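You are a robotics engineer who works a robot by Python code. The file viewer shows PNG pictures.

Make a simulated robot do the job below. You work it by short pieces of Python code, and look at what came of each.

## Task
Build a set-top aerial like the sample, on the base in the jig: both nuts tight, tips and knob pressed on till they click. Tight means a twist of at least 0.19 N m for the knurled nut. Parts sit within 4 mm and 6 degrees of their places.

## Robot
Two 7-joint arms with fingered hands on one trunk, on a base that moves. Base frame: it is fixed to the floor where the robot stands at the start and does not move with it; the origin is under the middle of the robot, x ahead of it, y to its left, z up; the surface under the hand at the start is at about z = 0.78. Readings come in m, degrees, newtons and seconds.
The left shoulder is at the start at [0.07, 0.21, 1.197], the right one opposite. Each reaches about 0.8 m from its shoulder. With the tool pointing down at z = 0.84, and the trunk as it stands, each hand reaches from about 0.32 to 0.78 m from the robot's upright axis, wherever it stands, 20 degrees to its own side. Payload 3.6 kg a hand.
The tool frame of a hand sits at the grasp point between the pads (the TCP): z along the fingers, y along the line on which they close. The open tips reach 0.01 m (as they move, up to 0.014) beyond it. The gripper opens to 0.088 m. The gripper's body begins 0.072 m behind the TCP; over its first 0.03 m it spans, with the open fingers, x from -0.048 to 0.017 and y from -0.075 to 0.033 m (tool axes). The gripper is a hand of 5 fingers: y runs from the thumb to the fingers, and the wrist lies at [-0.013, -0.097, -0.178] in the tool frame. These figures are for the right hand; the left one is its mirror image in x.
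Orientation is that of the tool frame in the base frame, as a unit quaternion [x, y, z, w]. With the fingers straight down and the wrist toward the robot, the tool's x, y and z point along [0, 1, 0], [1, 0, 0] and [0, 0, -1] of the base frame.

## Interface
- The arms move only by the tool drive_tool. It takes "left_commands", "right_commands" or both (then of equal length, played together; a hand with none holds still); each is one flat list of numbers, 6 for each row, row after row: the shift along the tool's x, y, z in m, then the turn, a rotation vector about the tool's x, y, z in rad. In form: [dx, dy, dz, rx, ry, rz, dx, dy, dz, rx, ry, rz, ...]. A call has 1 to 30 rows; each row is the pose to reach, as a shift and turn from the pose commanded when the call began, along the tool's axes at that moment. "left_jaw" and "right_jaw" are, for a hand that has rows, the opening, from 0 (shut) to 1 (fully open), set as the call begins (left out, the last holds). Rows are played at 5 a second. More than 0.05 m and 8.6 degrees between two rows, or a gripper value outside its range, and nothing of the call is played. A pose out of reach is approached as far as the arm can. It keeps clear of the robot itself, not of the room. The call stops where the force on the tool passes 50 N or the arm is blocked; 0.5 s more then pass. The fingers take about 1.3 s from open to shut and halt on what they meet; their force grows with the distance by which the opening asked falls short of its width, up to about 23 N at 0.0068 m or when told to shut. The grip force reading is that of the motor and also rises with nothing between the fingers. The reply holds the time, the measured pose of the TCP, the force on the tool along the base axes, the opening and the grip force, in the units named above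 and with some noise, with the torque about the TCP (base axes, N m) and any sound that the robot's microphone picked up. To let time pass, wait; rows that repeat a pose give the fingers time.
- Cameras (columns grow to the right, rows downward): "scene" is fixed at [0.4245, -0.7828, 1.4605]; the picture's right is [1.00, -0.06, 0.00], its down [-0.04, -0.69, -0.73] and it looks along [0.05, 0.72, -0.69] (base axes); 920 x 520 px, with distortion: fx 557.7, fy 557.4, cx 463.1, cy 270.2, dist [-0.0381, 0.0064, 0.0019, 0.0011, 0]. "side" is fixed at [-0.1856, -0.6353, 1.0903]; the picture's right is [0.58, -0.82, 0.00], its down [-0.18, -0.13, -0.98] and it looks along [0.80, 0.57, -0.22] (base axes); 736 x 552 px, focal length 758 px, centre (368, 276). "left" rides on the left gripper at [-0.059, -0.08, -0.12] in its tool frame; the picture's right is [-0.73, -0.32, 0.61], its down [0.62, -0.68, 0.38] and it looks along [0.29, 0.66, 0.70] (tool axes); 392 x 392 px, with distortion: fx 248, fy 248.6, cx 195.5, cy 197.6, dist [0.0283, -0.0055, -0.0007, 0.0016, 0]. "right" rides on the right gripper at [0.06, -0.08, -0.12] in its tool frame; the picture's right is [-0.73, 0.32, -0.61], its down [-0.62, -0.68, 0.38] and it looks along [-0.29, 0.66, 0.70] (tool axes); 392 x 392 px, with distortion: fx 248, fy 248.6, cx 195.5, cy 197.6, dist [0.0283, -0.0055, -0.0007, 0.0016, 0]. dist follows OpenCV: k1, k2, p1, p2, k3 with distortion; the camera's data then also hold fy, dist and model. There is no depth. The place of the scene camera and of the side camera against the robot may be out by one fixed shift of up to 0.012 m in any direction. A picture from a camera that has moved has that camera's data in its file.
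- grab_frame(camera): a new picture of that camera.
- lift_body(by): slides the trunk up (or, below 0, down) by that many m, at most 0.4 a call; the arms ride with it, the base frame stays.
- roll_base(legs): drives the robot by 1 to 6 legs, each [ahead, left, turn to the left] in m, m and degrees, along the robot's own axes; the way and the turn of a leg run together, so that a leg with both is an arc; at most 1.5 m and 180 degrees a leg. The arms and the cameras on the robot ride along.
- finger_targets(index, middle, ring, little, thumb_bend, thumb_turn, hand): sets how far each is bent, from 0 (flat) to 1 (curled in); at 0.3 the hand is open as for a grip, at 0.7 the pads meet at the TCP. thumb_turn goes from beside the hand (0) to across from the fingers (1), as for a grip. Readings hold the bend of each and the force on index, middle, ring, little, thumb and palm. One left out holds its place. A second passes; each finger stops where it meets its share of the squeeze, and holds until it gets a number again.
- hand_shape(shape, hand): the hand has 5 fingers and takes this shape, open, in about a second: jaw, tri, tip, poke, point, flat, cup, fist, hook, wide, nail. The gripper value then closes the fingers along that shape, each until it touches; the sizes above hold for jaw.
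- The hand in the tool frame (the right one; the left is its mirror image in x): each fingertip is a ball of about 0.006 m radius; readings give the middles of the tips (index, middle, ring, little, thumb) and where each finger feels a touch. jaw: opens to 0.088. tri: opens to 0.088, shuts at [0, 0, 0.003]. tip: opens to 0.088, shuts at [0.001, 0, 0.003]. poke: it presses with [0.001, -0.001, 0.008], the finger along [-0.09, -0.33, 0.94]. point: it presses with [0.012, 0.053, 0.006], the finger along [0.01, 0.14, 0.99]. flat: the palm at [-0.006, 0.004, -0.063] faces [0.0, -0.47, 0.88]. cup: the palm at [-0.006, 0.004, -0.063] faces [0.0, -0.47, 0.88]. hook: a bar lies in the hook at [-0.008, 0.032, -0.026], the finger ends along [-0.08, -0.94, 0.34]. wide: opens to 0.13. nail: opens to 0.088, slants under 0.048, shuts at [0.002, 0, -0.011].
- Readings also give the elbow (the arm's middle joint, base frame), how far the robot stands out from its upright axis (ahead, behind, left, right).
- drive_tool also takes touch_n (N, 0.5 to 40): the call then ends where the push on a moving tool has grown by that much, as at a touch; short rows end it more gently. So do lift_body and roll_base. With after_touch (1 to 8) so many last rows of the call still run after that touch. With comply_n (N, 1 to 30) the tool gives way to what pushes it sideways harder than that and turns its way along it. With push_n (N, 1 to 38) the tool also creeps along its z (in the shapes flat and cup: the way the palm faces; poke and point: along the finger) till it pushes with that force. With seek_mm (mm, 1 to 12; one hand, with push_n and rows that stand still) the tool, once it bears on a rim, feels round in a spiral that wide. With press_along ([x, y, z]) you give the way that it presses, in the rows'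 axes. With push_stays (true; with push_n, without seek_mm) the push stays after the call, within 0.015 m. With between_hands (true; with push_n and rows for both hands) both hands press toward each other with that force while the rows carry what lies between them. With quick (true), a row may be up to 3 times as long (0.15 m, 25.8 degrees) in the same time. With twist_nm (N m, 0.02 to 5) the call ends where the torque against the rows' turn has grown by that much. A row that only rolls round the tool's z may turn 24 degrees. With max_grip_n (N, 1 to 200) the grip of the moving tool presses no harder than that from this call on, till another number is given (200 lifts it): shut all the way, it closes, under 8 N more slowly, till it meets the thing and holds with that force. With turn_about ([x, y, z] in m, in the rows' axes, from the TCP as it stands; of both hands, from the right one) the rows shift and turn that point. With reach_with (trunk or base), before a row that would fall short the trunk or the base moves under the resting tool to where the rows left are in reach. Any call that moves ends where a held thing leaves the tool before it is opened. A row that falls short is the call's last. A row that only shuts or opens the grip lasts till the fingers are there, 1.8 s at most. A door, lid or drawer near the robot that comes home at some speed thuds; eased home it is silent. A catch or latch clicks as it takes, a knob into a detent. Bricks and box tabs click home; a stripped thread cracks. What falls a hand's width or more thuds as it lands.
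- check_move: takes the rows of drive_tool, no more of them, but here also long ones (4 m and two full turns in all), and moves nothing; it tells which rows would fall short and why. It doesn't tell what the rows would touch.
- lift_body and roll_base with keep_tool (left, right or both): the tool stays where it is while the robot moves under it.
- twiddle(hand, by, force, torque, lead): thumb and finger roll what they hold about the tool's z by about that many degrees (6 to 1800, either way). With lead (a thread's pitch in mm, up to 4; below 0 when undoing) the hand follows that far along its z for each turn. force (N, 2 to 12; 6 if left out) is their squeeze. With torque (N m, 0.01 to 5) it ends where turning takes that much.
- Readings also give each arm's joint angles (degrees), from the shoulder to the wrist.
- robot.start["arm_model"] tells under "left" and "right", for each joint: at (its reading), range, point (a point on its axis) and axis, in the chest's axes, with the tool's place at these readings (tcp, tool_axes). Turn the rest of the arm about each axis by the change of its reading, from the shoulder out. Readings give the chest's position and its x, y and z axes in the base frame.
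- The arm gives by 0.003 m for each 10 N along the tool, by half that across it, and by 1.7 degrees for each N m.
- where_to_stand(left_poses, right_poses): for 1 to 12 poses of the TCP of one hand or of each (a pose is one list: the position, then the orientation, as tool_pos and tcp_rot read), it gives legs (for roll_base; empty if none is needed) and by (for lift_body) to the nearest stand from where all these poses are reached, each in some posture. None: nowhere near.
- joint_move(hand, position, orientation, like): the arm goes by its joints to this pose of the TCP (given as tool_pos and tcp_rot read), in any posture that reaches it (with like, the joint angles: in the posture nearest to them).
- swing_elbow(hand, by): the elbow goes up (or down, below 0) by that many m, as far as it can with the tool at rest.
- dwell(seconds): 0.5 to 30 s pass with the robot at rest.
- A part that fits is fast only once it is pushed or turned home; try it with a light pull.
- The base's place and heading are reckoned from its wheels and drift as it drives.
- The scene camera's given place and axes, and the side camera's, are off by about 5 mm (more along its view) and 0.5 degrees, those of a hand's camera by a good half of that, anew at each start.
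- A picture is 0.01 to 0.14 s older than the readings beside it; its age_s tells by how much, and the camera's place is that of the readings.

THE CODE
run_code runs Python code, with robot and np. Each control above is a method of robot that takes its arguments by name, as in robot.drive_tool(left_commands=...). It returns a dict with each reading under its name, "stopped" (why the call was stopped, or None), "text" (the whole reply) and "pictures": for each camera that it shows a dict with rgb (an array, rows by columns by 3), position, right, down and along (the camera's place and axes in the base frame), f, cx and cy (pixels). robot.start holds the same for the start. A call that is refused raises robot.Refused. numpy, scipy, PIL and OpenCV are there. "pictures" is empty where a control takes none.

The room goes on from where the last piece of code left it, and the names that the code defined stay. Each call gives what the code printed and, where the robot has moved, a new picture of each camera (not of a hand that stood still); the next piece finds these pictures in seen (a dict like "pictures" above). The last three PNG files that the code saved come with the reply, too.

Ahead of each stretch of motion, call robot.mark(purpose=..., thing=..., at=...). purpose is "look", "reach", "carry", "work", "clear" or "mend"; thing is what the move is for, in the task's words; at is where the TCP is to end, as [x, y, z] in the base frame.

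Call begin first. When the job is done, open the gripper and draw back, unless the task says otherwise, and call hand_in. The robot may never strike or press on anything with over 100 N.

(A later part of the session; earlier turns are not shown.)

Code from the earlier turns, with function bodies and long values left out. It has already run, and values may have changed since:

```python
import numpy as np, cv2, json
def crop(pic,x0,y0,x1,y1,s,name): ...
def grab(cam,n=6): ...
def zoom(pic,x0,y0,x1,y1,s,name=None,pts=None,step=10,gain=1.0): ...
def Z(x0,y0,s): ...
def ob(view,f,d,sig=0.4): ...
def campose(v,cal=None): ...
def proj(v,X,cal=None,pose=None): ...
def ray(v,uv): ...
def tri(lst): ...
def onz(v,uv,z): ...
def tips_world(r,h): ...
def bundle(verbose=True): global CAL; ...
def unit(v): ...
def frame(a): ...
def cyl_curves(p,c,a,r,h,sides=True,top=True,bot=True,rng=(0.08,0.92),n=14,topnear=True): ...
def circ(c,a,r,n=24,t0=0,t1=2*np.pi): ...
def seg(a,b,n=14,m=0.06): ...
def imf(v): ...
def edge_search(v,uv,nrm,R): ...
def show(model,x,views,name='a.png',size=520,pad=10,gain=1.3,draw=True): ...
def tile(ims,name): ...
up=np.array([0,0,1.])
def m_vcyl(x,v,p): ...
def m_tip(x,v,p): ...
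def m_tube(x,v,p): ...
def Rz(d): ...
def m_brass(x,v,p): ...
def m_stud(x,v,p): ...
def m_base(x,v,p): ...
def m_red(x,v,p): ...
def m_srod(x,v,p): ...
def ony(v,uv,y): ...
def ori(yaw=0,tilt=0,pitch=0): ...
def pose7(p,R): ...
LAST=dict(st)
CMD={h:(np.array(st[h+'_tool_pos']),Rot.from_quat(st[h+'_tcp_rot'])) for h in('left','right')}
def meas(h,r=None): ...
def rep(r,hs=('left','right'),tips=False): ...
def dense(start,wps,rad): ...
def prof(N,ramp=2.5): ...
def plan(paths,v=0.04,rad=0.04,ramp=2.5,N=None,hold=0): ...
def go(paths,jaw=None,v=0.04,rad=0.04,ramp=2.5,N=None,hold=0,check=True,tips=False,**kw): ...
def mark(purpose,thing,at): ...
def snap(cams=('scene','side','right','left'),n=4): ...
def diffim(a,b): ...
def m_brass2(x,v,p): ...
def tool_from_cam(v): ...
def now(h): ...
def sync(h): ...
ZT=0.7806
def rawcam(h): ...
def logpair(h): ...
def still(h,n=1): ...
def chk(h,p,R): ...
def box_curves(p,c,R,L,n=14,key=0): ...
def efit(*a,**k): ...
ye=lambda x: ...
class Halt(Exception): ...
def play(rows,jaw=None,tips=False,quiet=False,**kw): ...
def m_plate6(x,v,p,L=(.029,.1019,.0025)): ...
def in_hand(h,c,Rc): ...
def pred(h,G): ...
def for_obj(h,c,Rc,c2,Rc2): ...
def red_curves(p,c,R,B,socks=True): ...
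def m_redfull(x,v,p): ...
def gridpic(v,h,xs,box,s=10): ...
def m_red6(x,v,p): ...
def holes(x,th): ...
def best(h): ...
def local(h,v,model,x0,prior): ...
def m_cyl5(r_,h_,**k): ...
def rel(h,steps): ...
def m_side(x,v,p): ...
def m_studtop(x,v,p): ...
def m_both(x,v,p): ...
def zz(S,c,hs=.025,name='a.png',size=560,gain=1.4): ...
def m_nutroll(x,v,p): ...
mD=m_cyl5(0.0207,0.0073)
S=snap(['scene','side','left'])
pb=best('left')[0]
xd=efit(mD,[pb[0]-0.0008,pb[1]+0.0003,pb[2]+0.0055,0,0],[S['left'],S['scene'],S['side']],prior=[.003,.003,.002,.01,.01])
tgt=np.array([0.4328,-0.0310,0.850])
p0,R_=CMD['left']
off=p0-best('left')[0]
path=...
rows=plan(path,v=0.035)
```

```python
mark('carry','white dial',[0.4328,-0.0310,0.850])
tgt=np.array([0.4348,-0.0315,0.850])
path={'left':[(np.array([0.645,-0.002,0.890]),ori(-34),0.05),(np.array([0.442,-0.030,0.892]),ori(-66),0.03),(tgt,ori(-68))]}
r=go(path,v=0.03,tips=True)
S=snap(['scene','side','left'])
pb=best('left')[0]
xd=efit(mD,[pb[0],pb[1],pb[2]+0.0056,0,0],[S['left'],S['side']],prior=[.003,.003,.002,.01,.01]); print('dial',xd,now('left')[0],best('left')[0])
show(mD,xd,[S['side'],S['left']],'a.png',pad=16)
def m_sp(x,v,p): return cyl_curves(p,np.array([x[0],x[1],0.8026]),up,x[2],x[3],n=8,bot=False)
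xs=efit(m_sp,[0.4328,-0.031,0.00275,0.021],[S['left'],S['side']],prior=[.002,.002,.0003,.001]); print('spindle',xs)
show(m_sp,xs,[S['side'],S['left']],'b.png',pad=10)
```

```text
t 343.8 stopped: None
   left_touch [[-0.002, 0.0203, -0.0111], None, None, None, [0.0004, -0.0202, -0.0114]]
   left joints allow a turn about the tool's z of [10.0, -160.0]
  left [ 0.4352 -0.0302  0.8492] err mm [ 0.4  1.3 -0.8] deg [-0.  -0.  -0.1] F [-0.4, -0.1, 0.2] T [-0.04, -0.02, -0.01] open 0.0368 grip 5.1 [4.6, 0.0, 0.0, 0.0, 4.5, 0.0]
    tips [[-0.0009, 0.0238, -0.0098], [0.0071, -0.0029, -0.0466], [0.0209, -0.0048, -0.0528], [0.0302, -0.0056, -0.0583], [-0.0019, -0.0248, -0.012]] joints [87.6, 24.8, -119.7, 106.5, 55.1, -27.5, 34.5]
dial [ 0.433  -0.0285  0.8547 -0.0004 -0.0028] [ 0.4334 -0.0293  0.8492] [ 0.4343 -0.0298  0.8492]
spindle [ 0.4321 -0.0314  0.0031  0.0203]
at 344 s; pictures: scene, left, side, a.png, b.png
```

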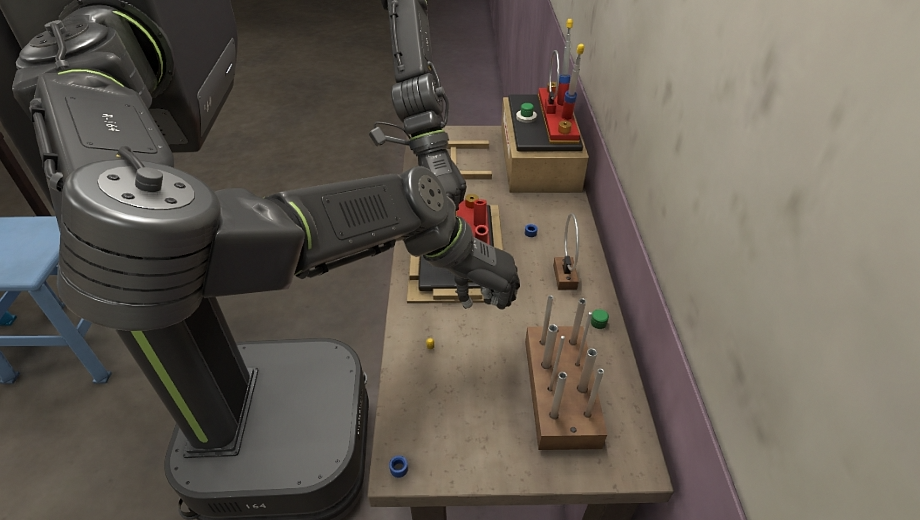

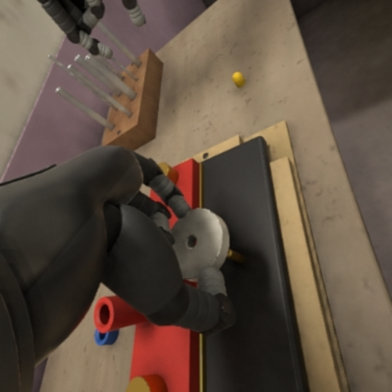

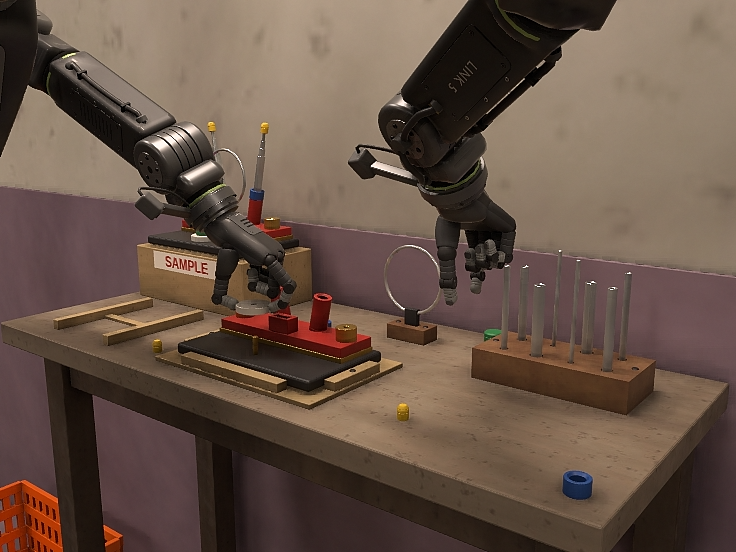

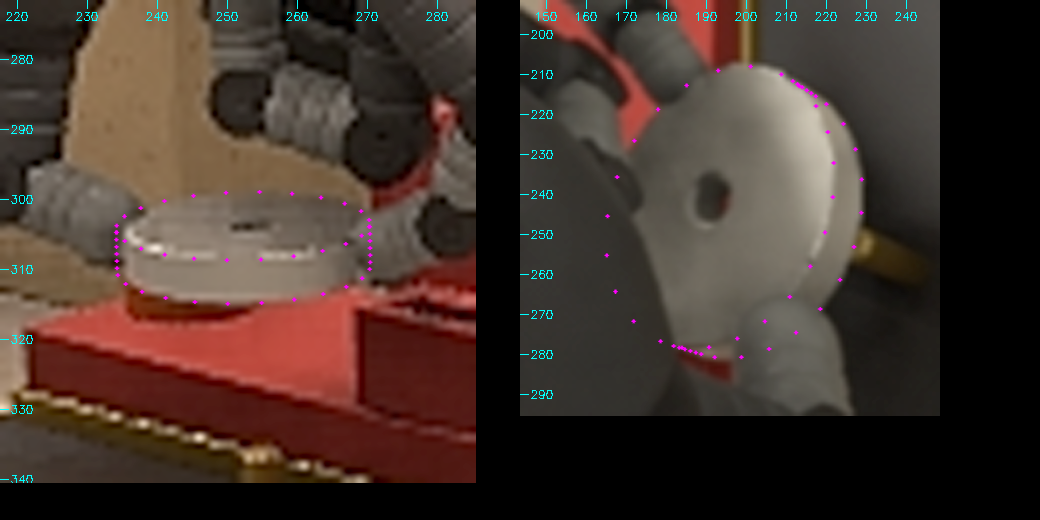

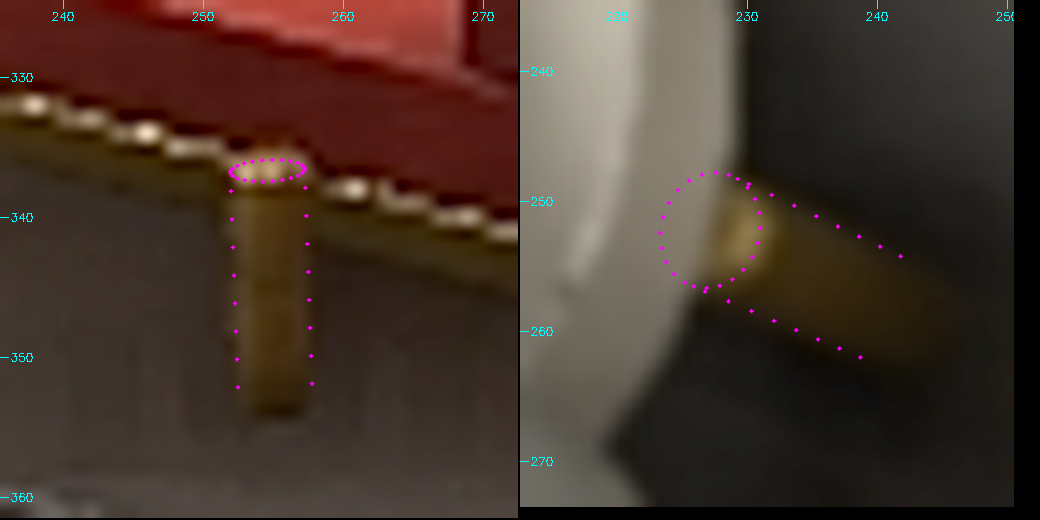

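```python
mark('carry','white dial',[0.433,-0.0325,0.8205])
r=play(rel('left',[[-0.0003,-0.001,-0.005],[-0.0009,-0.003,-0.015],[-0.0009,-0.003,-0.024],[-0.0009,-0.003,-0.0285]]),tips=True)
S=snap(['scene','side','left'])
pb=best('left')[0]
xd=efit(mD,[pb[0]-0.001,pb[1]+0.001,pb[2]+0.0056,0,0],[S['left'],S['side']],prior=[.003,.003,.002,.01,.01]); print('dial',xd,now('left')[0],best('left')[0])
show(mD,xd,[S['side'],S['left']],'a.png',pad=24)
```

```text
t 345.0 stopped: None
   left_touch [[-0.0017, 0.0197, -0.0112], None, None, None, [0.0, -0.0198, -0.0107]]
   left joints allow a turn about the tool's z of [10.0, -60.0]
  left [ 0.4316 -0.0325  0.8208] err mm [-2.3  2.  -0.7] deg [-0.  -0.  -0.1] F [-0.3, -0.1, -0.3] T [0.06, 0.0, -0.04] open 0.0368 grip 4.4 [4.5, 0.1, 0.0, 0.1, 4.5, 0.1]
    tips [[-0.0009, 0.0238, -0.0098], [0.0071, -0.0029, -0.0466], [0.0209, -0.0048, -0.0528], [0.0302, -0.0056, -0.0583], [-0.0019, -0.0248, -0.012]] joints [82.9, 23.8, -119.4, 103.2, 51.2, -26.7, 34.9]
dial [ 0.4319 -0.0318  0.8263 -0.0017 -0.0017] [ 0.4321 -0.0324  0.8209] [ 0.4318 -0.0325  0.8209]
at 345 s; pictures: scene, left, side, a.png
```

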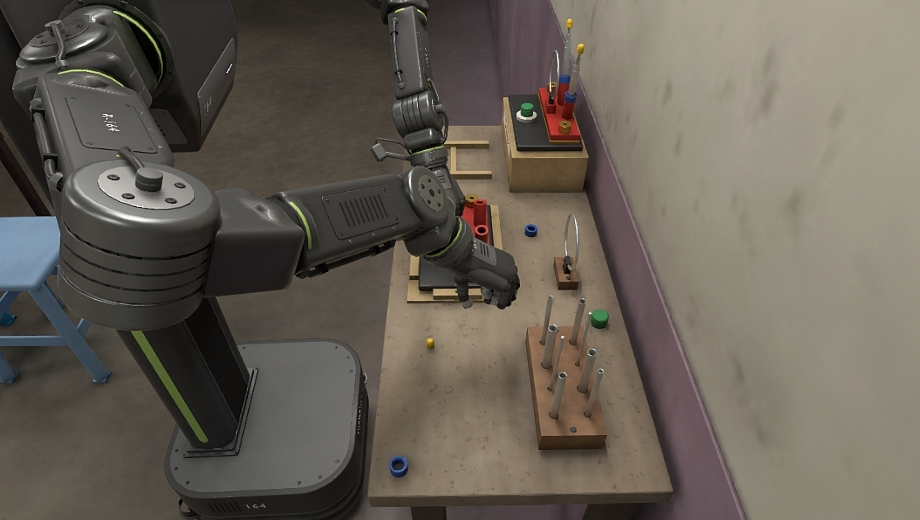

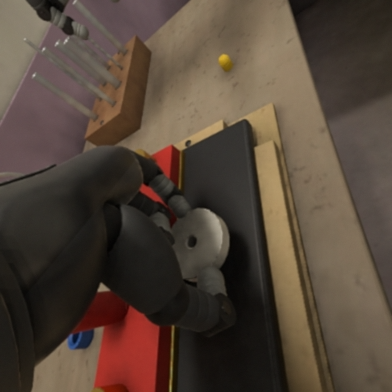

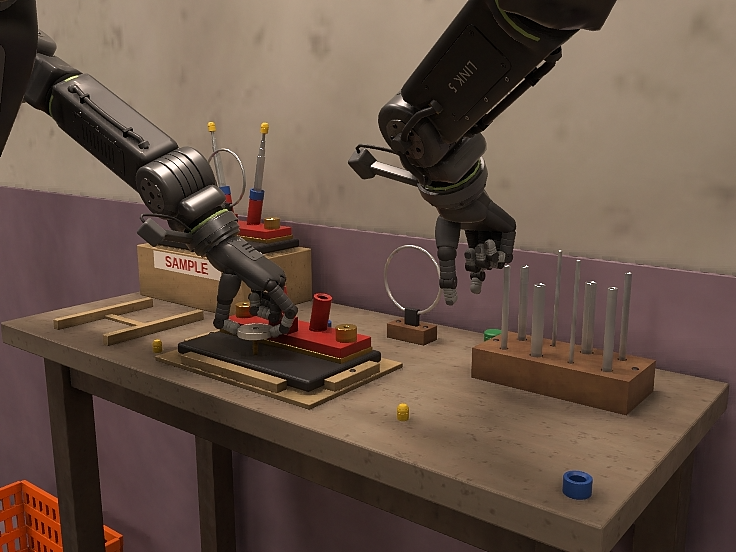

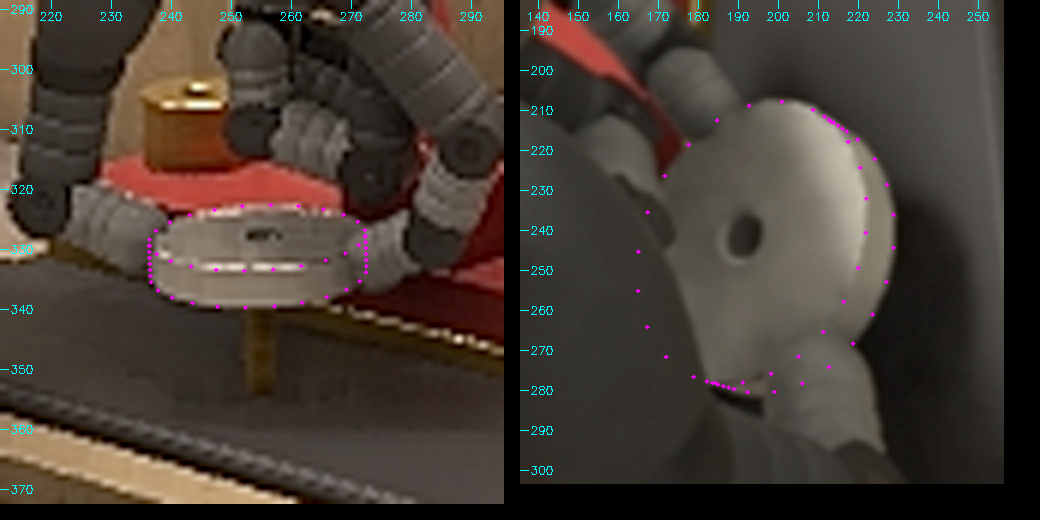

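```python
mark('carry','white dial',[0.4322,-0.032,0.7975])
steps=[[0.0005,0.0003,-d] for d in (0.002,0.004,0.006,0.009,0.012,0.015,0.018,0.020,0.022,0.024)]
r=play(rel('left',steps),touch_n=2.5,tips=True)
S=snap(['scene','side','left'])
pb=best('left')[0]
xd=efit(mD,[0.4321,-0.0314,pb[2]+0.0056,0,0],[S['left'],S['side']],prior=[.003,.003,.002,.01,.01]); print('dial',xd,now('left')[0],best('left')[0])
show(mD,xd,[S['side'],S['left']],'a.png',pad=24)
```

```text
t 346.3 stopped: stopped in row 4 (left hand): the force on the tool changed by as much as was asked; the commanded pose now lies on the row's line, as far along as the tool got
   left_touch [[-0.0015, 0.0199, -0.0104], None, None, None, [-0.001, -0.0214, -0.0112]]
   left joints allow a turn about the tool's z of [10.0, -60.0]
   stopped in row 4 (left hand) the force on the tool changed by as much as was asked; the commanded pose now lies on the row's line, as far along as the tool got
  left [ 0.4322 -0.0325  0.8183] err mm [-2.2  1.7 20.8] deg [-0.  -0.  -0.1] F [-0.6, 0.8, -0.9] T [-0.02, -0.02, 0.0] open 0.0368 grip 5.1 [4.3, 0.0, 0.1, 0.0, 6.6, 0.0]
    tips [[-0.0009, 0.0238, -0.0098], [0.0071, -0.0029, -0.0466], [0.0209, -0.0048, -0.0528], [0.0302, -0.0056, -0.0583], [-0.0025, -0.0249, -0.0123]] joints [82.2, 23.6, -119.2, 102.7, 50.7, -26.7, 34.8]
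dial [ 0.4308 -0.0329  0.8235  0.0013 -0.0016] [ 0.4315 -0.0339  0.818 ] [ 0.4318 -0.0332  0.8181]
at 346 s; pictures: scene, left, side, a.png
```

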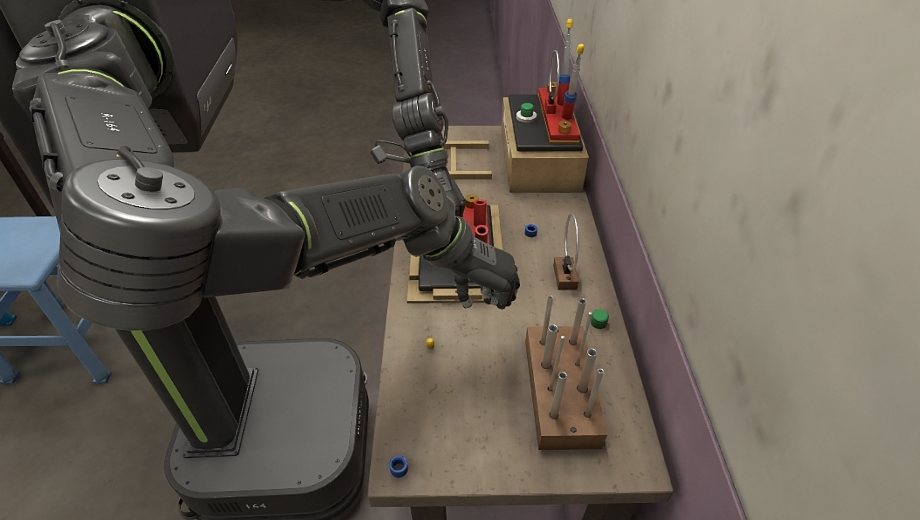

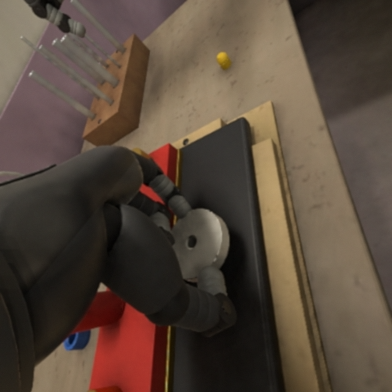

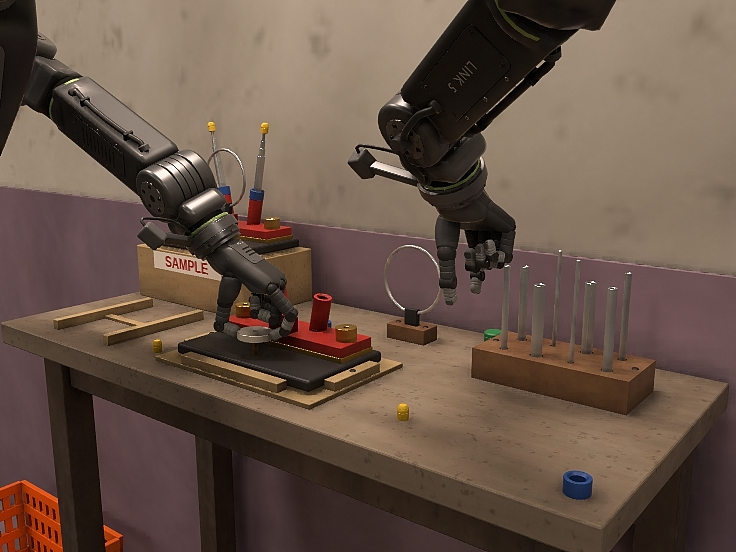

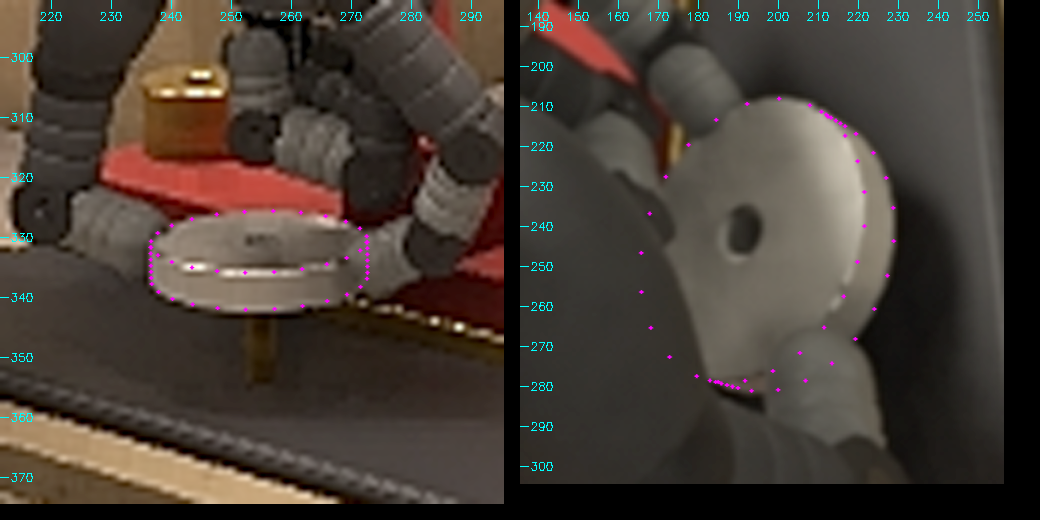

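```python
HIST=[]
HIST.append(S)
r=play(rel('left',[[0.0004,0.0003,0],[0.0008,0.0006,0],[0.0012,0.0009,0],[0.0014,0.0011,0],[0.0014,0.0011,0],[0.0014,0.0011,0]]),push_n=2,tips=True)
S=snap(['scene','side','left']); HIST.append(S)
pb=best('left')[0]
xd=efit(mD,[0.4321,-0.0314,pb[2]+0.0056,0,0],[S['left'],S['side']],prior=[.003,.003,.002,.01,.01]); print('dial',xd,now('left')[0],best('left')[0])
show(mD,xd,[S['side'],S['left']],'a.png',pad=24)
```

```text
t 347.7 stopped: None
   left_mean force [-2.59, -0.08, 0.48]
   left_touch [[-0.0021, 0.0199, -0.0104], None, None, None, [0.0003, -0.0208, -0.0102]]
   right_mean force [-0.27, 0.18, 0.14]
   left joints allow a turn about the tool's z of [10.0, -60.0]
  left [ 0.4332 -0.0319  0.8159] err mm [-0.4 -0.5 -2.4] deg [-0.11 -0.02 -0.11] F [-2.7, 0.2, 0.1] T [0.0, 0.03, -0.03] open 0.0362 grip 5.0 [4.0, 0.0, 0.0, 0.0, 6.2, 0.1]
    tips [[-0.0009, 0.0238, -0.0098], [0.0072, -0.0022, -0.0478], [0.0215, -0.0038, -0.054], [0.0305, -0.0056, -0.0575], [-0.0012, -0.026, -0.0112]] joints [82.0, 23.4, -119.4, 102.0, 51.0, -26.1, 34.4]
dial [ 0.4301 -0.0323  0.8211  0.0107  0.0032] [ 0.4325 -0.0336  0.8146] [ 0.4328 -0.0327  0.8152]
at 348 s; pictures: scene, side, a.png
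```

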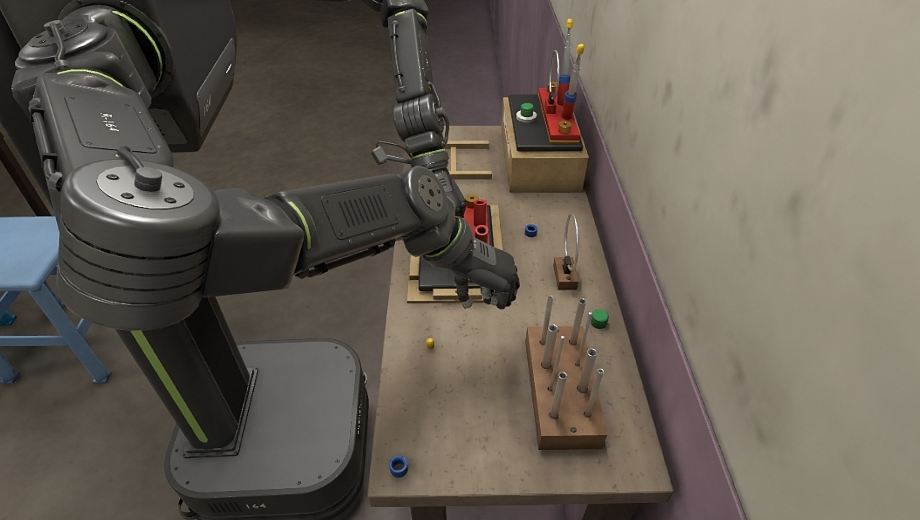

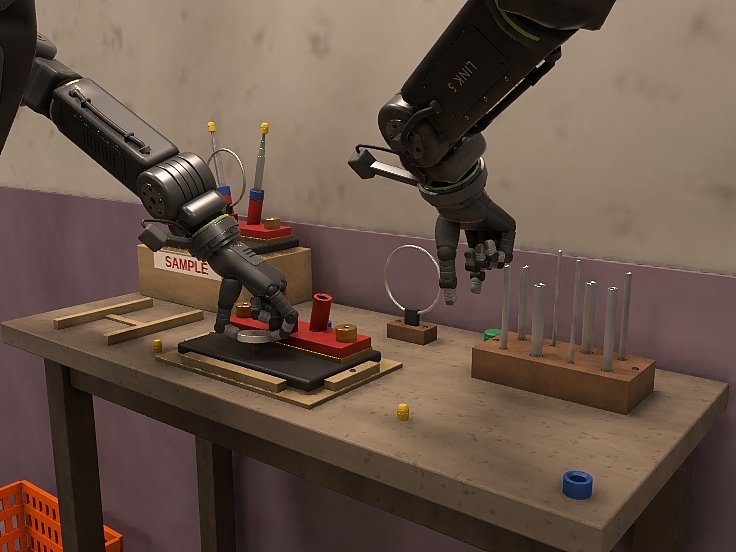

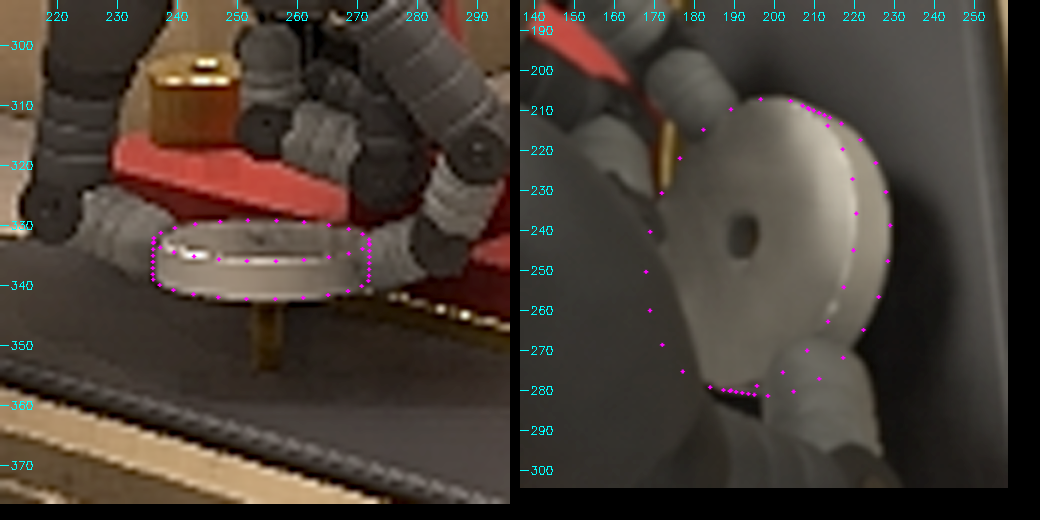

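```python
r=play(rel('left',[[-0.0008,0,0],[-0.0013,0.0,-0.0005]]),tips=True)
steps=[[0,0,-d] for d in (0.002,0.004,0.007,0.010,0.013,0.015,0.017,0.019)]
r=play(rel('left',steps),touch_n=3,tips=True)
S=snap(['scene','side','left']); HIST.append(S)
pb=best('left')[0]
xd=efit(mD,[0.4315,-0.032,pb[2]+0.0056,0,0],[S['left'],S['side']],prior=[.003,.003,.002,.01,.01]); print('dial',xd,now('left')[0],best('left')[0])
show(mD,xd,[S['side'],S['left']],'a.png',pad=24)
```

```text
t 348.5 stopped: None
   left_touch [[-0.0013, 0.0196, -0.0102], None, None, None, [-0.0011, -0.0209, -0.0108]]
   left joints allow a turn about the tool's z of [10.0, -60.0]
  left [ 0.4349 -0.031   0.8157] err mm [3.  0.9 0.3] deg [ 0.25 -0.07  0.  ] F [-0.8, -0.4, 0.6] T [-0.01, -0.01, 0.02] open 0.0362 grip 4.5 [4.6, 0.0, 0.1, 0.0, 4.4, 0.0]
    tips [[-0.0009, 0.0238, -0.0098], [0.0072, -0.0022, -0.0478], [0.0215, -0.0038, -0.054], [0.0305, -0.0056, -0.0575], [-0.0015, -0.0257, -0.011]] joints [81.9, 23.6, -119.2, 102.4, 50.5, -26.5, 34.6]
t 350.7 stopped: None
   left_touch [[-0.0051, 0.012, -0.0069], None, None, [0.0352, 0.0059, -0.0346], [-0.0001, -0.0149, -0.007]]
   left joints allow a turn about the tool's z of [10.0, -60.0]
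  left [ 0.435  -0.0339  0.8039] err mm [ 3.1 -2.   7.5] deg [ 0.06 -1.51  0.  ] F [-4.2, -1.7, 20.5] T [0.1, -0.85, 0.0] open 0.0188 grip 4.7 [0.8, 0.0, 0.1, 0.3, 1.1, 0.0]
    tips [[-0.0022, 0.0115, -0.0122], [0.0072, -0.0022, -0.0478], [0.0215, -0.0038, -0.054], [0.0314, -0.005, -0.0573], [-0.0021, -0.0155, -0.0125]] joints [79.1, 23.3, -118.3, 100.5, 47.0, -26.6, 34.9]
dial [ 0.4313 -0.0314  0.8093  0.0022 -0.0002] [ 0.4345 -0.0336  0.8032] [ 0.4347 -0.0337  0.8036]
at 351 s; pictures: scene, left, side, a.png
```

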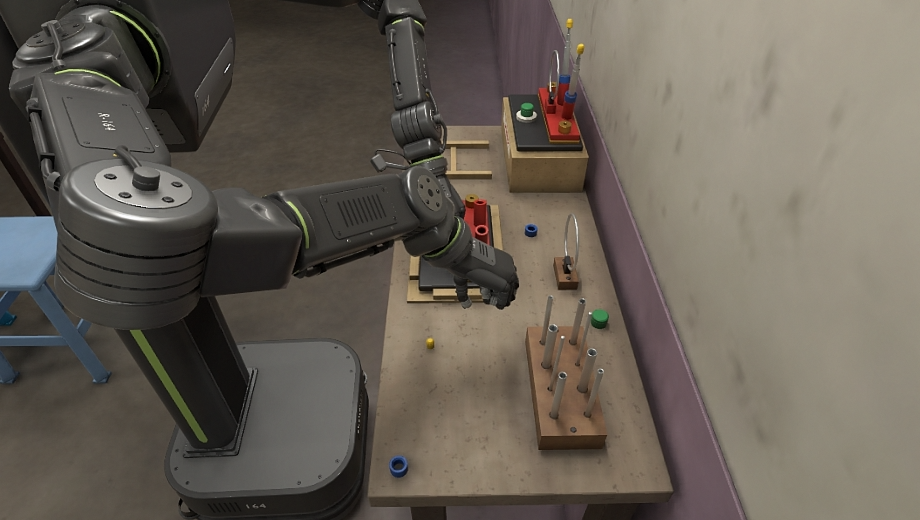

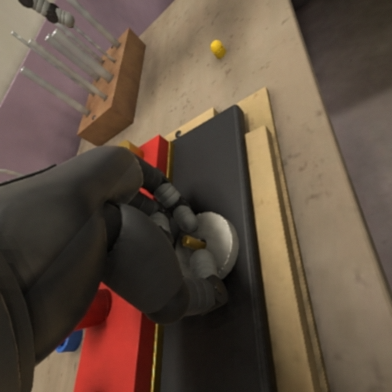

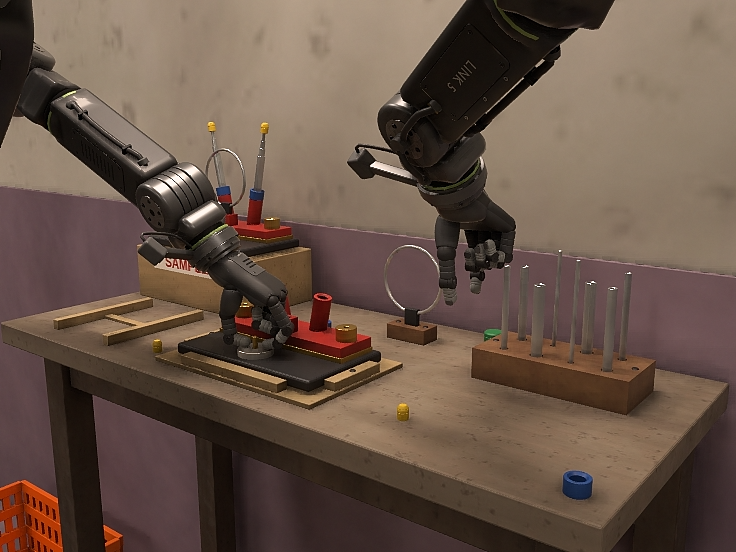

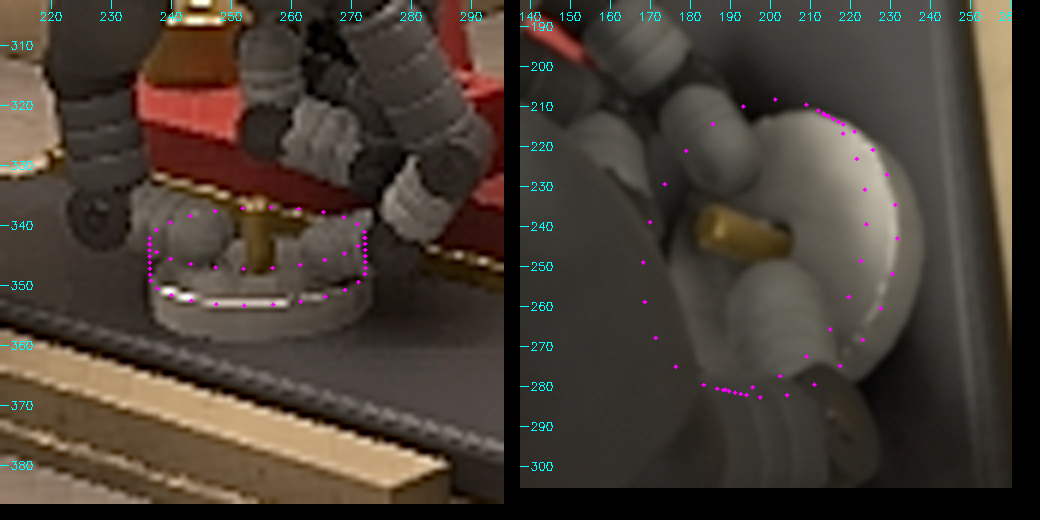

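```python
mark('clear','white dial',[0.434,-0.032,0.88])
r=play(rel('left',[[0,0,0.008],[0,0,0.02]]),jaw={'left':0.034},tips=True)
tgt=np.array([0.6087,0.0084+0.015,0.835])
mark('reach','left blue collar',tgt)
p0,R_=CMD['left']
path={'left':[(np.array([0.434,-0.028,0.895]),ori(-62),0.04),(np.array([0.590,0.035,0.895]),ori(-10,20),0.04),(tgt,ori(-3,26))]}
r=go(path,v=0.04,tips=True)
r=robot.hand_shape(shape='tip',hand='left'); rep(r,['left'],True)
S=snap(['scene','side','left']); HIST.append(S)
xc=efit(m_vcyl,[0.6087,0.0084,0.0113,0.013],[S['left'],S['scene']],prior=[.003,.003,.001,.001]); print('collar',xc,now('left')[0],best('left')[0],CMD['left'][0])
show(m_vcyl,xc,[S['scene'],S['left']],'a.png',pad=10)
xd=efit(mD,[0.4315,-0.032,0.8026,0,0],[S['side']],prior=[.001,.001,.002,.01,.01]); print('dial',xd)
show(mD,xd,[S['side']],'b.png',pad=24)
```

```text
t 351.8 stopped: None
   left joints allow a turn about the tool's z of [10.0, -60.0]
  left [ 0.4344 -0.0308  0.8152] err mm [ 2.5  1.1 -1.2] deg [ 0.13 -0.09  0.11] F [0.0, 0.7, 0.1] T [0.04, 0.05, 0.04] open 0.0332 grip 0.0 [0.0, 0.0, 0.0, 0.1, 0.1, 0.0]
    tips [[-0.0018, 0.0221, -0.0098], [0.0066, -0.0028, -0.0399], [0.0211, -0.0059, -0.0462], [0.0305, -0.0067, -0.0517], [-0.0018, -0.0232, -0.0106]] joints [81.8, 23.7, -119.0, 102.1, 51.1, -26.5, 33.8]
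t 355.0 stopped: None
   left joints allow a turn about the tool's z of [20.0, -90.0]
  left [0.6089 0.0247 0.8349] err mm [ 0.2  1.3 -0.1] deg [-0.15  0.47 -0.02] F [-0.5, -0.7, -0.2] T [0.02, -0.02, 0.03] open 0.0331 grip 0.1 [0.1, 0.0, 0.0, 0.1, 0.1, 0.0]
    tips [[-0.0018, 0.0221, -0.0098], [0.0066, -0.0028, -0.0399], [0.0211, -0.0059, -0.0462], [0.0305, -0.0067, -0.0517], [-0.0018, -0.0232, -0.0106]] joints [69.7, 27.5, -97.9, 78.5, 45.8, -31.2, 80.5]
t 355.9 stopped: None
  left [0.6089 0.0245 0.835 ] err mm [0.2 1.1 0. ] deg [-0.16  0.31  0.02] F [-0.9, 1.0, 0.2] T [-0.06, 0.02, 0.02] open 0.0804 grip 0.0 [0.0, 0.0, 0.0, 0.0, 0.1, 0.0]
    tips [[-0.0002, 0.0472, 0.0033], [0.0066, -0.0028, -0.0399], [0.0211, -0.0059, -0.0462], [0.0305, -0.0067, -0.0517], [-0.0013, -0.0493, 0.0022]] joints [69.7, 27.5, -97.9, 78.5, 45.6, -31.3, 80.7]
collar [0.6093 0.0077 0.0113 0.0133] [0.6098 0.0247 0.8354] [0.6093 0.0246 0.8352] [0.6087 0.0234 0.835 ]
dial [ 0.4317 -0.0325  0.8031 -0.0016 -0.0015]
at 357 s; pictures: scene, left, side, a.png, b.png
```

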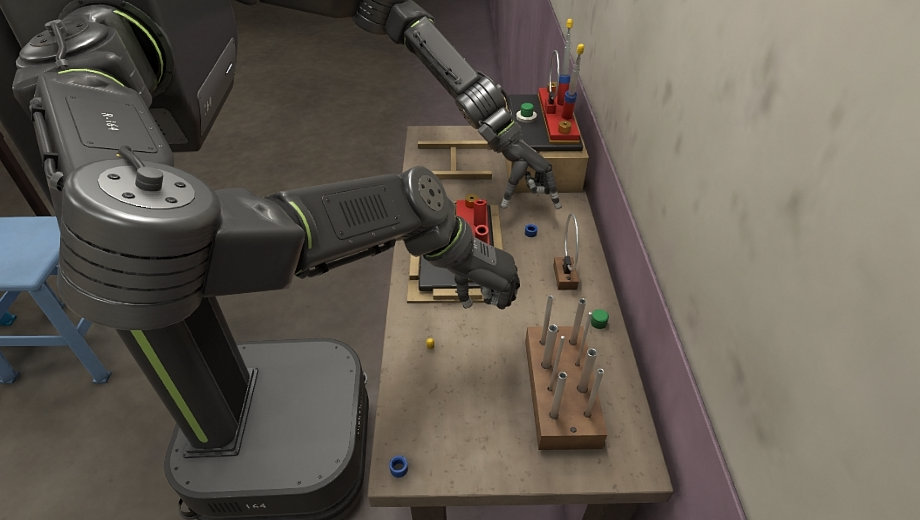

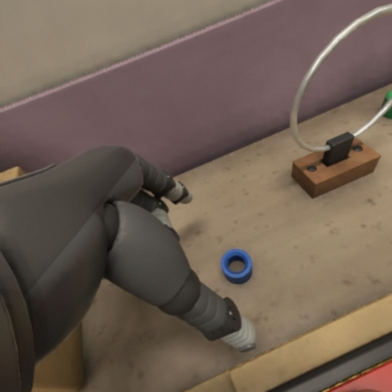

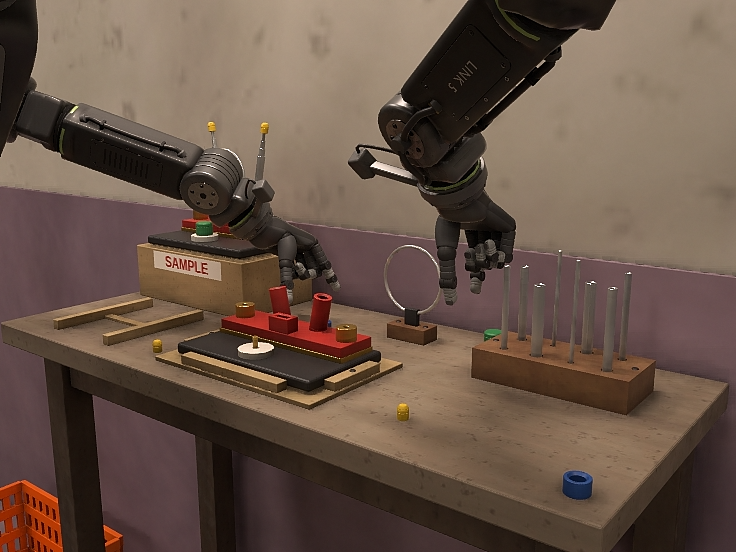

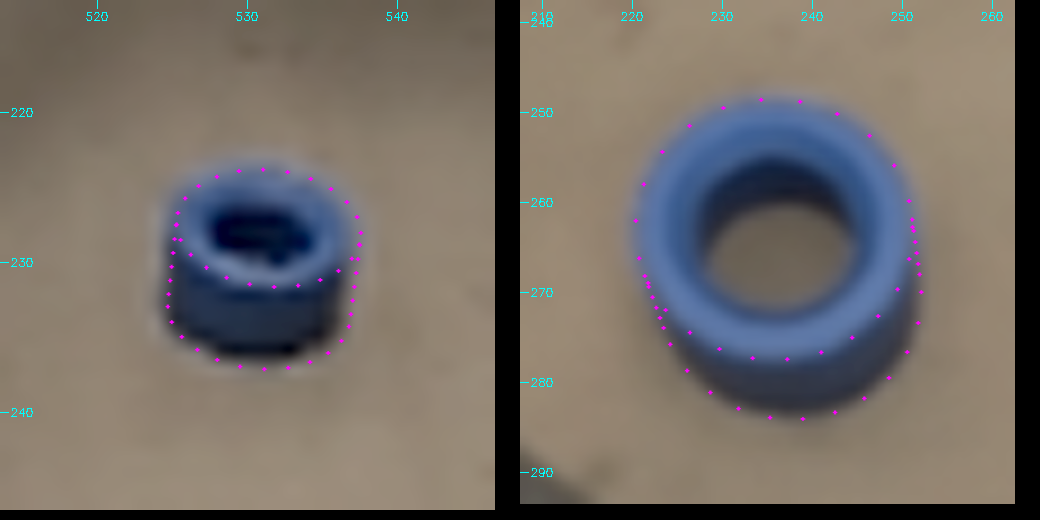

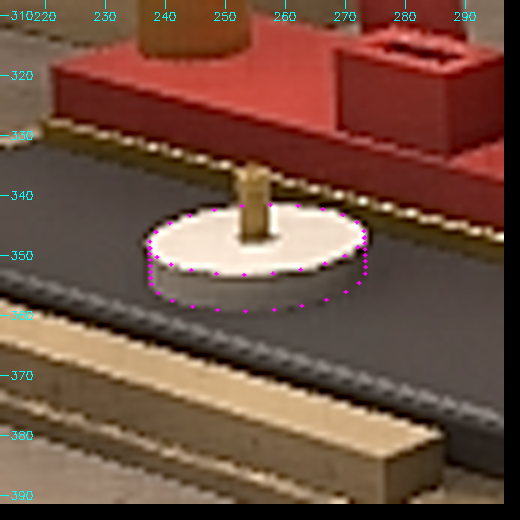

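```python
def aim(h,p):
    """commanded position that brings the real TCP to p, using the present offset"""
    return np.array(p)+CMD[h][0]-best(h)[0]
def balls(h,r=None):
    r=r or LAST; t=np.array(r[h+'_fingertips']); return (t[0]+t[4])/2
tgt=np.array([0.6103,0.0090,0.7918])
mark('reach','left blue collar',tgt)
r=go({'left':[(aim('left',tgt+[0,0.002,0.015]),ori(-3,26),0.01),(aim('left',tgt),ori(-3,26))]},jaw={'left':0.036},N=6,tips=True)
S=snap(['scene','side','left']); HIST.append(S)
xc=efit(m_vcyl,[0.6093,0.0077,0.0113,0.0133],[S['left'],S['scene']],prior=[.003,.003,.0001,.0001]); p,R=best('left'); print('collar',xc,now('left')[0],p,'balls',p+R.apply(balls('left')))
show(m_vcyl,xc,[S['scene'],S['left']],'a.png',pad=20)
```

```text
t 358.3 stopped: None
   left joints allow a turn about the tool's z of [70.0, -80.0]
  left [0.6101 0.0096 0.7906] err mm [ 0.4  1.8 -1. ] deg [-0.16  0.31  0.02] F [1.3, -1.7, 0.5] T [-0.01, -0.01, 0.01] open 0.035 grip 0.1 [0.1, 0.0, 0.1, 0.0, 0.0, 0.0]
    tips [[-0.0001, 0.0233, 0.0043], [0.007, -0.0035, -0.0394], [0.0211, -0.0059, -0.0462], [0.0289, -0.0068, -0.0515], [0.0003, -0.0245, 0.0019]] joints [65.3, 22.0, -98.7, 69.8, 42.1, -27.0, 82.1]
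collar [0.6082 0.009  0.0113 0.0128] [0.6097 0.0099 0.7899] [0.6099 0.0097 0.7902] balls [0.6092 0.0085 0.7874]
at 358 s; pictures: scene, left, side, a.png
```

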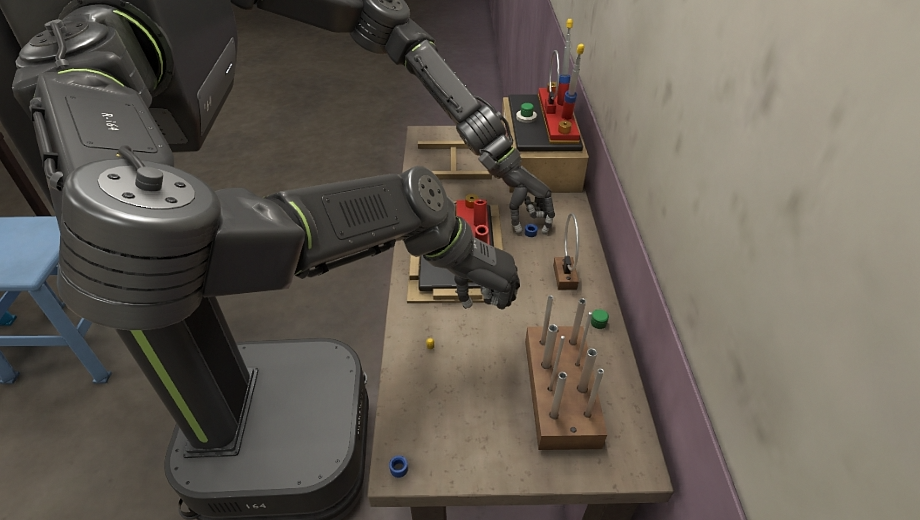

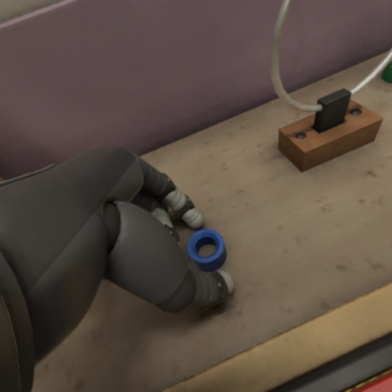

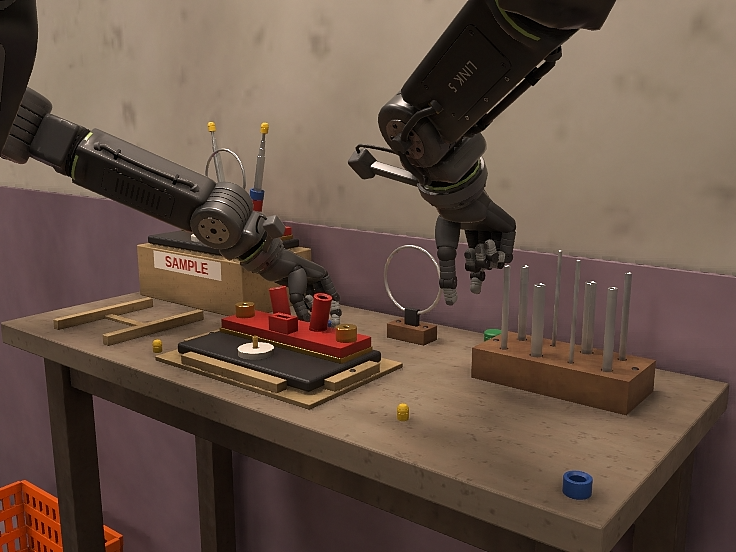

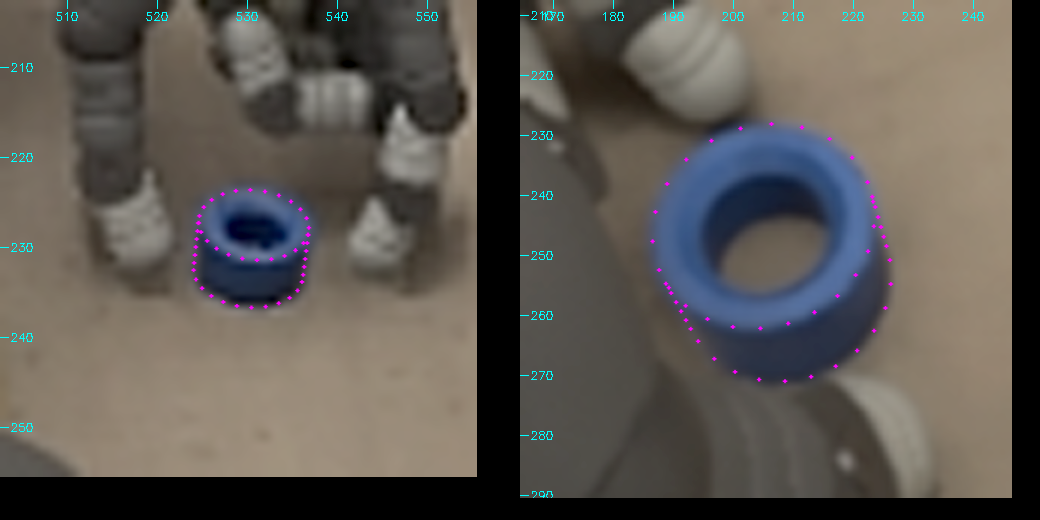

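```python
r=play(still('left',4),jaw={'left':0.0},max_grip_n=8,tips=True)
tgt=np.array([0.48,0.19,0.95])
mark('carry','left blue collar',tgt)
p0,R_=CMD['left']
r=go({'left':[(p0+[-0.005,0.005,0.115],ori(-5,26),0.05),(tgt,ori(-30,30))]},v=0.035,tips=True)
S=snap(); HIST.append(S)
p,R=best('left'); c=p+R.apply(balls('left')); ax=(R*ori(-3,26).inv()).apply([0,0,1]); b=c-ax*0.0068
mC=m_cyl5(0.0113,0.013)
xc=efit(mC,[*b,ax[0]/ax[2]/10,ax[1]/ax[2]/10],[S['left'],S['scene'],S['side']],prior=[.003,.003,.003,.02,.02]); print(xc,b,ax)
show(mC,xc,[S['scene'],S['side'],S['left']],'a.png',pad=14)
```

```text
t 360.2 stopped: None
   left_mean force [0.27, -0.16, 0.48]
   left_touch [[0.0001, 0.0101, 0.0039], None, None, None, [0.0004, -0.0123, 0.0029]]
   right_mean force [0.07, 0.18, 0.16]
   left joints allow a turn about the tool's z of [70.0, -80.0]
  left [0.6099 0.0095 0.7907] err mm [ 0.2  1.7 -0.9] deg [-0.16  0.31  0.02] F [-0.4, 0.0, 0.1] T [-0.02, 0.01, 0.01] open 0.0173 grip 3.6 [3.9, 0.0, 0.0, 0.1, 4.0, 0.1]
    tips [[-0.0003, 0.0134, 0.0028], [0.0071, -0.0028, -0.0453], [0.0208, -0.0059, -0.0509], [0.0294, -0.0073, -0.0568], [0.0003, -0.0164, 0.0019]] joints [65.3, 22.0, -98.7, 69.8, 42.0, -27.0, 82.1]
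t 363.2 stopped: None
   left_touch [[-0.0002, 0.0107, 0.0045], None, None, None, [0.0001, -0.0124, 0.0027]]
   left joints allow a turn about the tool's z of [70.0, -140.0]
  left [0.4821 0.1916 0.9506] err mm [2.1 1.6 0.6] deg [-0.23 -0.01 -0.04] F [0.3, 0.0, -0.6] T [0.01, 0.0, -0.03] open 0.0167 grip 3.7 [3.5, 0.1, 0.0, 0.1, 3.6, 0.0]
    tips [[0.0004, 0.0136, 0.0043], [0.0068, -0.0015, -0.0483], [0.0215, -0.0042, -0.0533], [0.0314, -0.0059, -0.0579], [0.0003, -0.0164, 0.0019]] joints [79.2, 67.9, -95.4, 106.2, 111.7, -36.3, 1.6]
[0.4804 0.1885 0.9399 0.0042 0.0078] [0.4797 0.1899 0.9411] [0.0343 0.0641 0.9974]
at 363 s; pictures: scene, left, side, a.png
```

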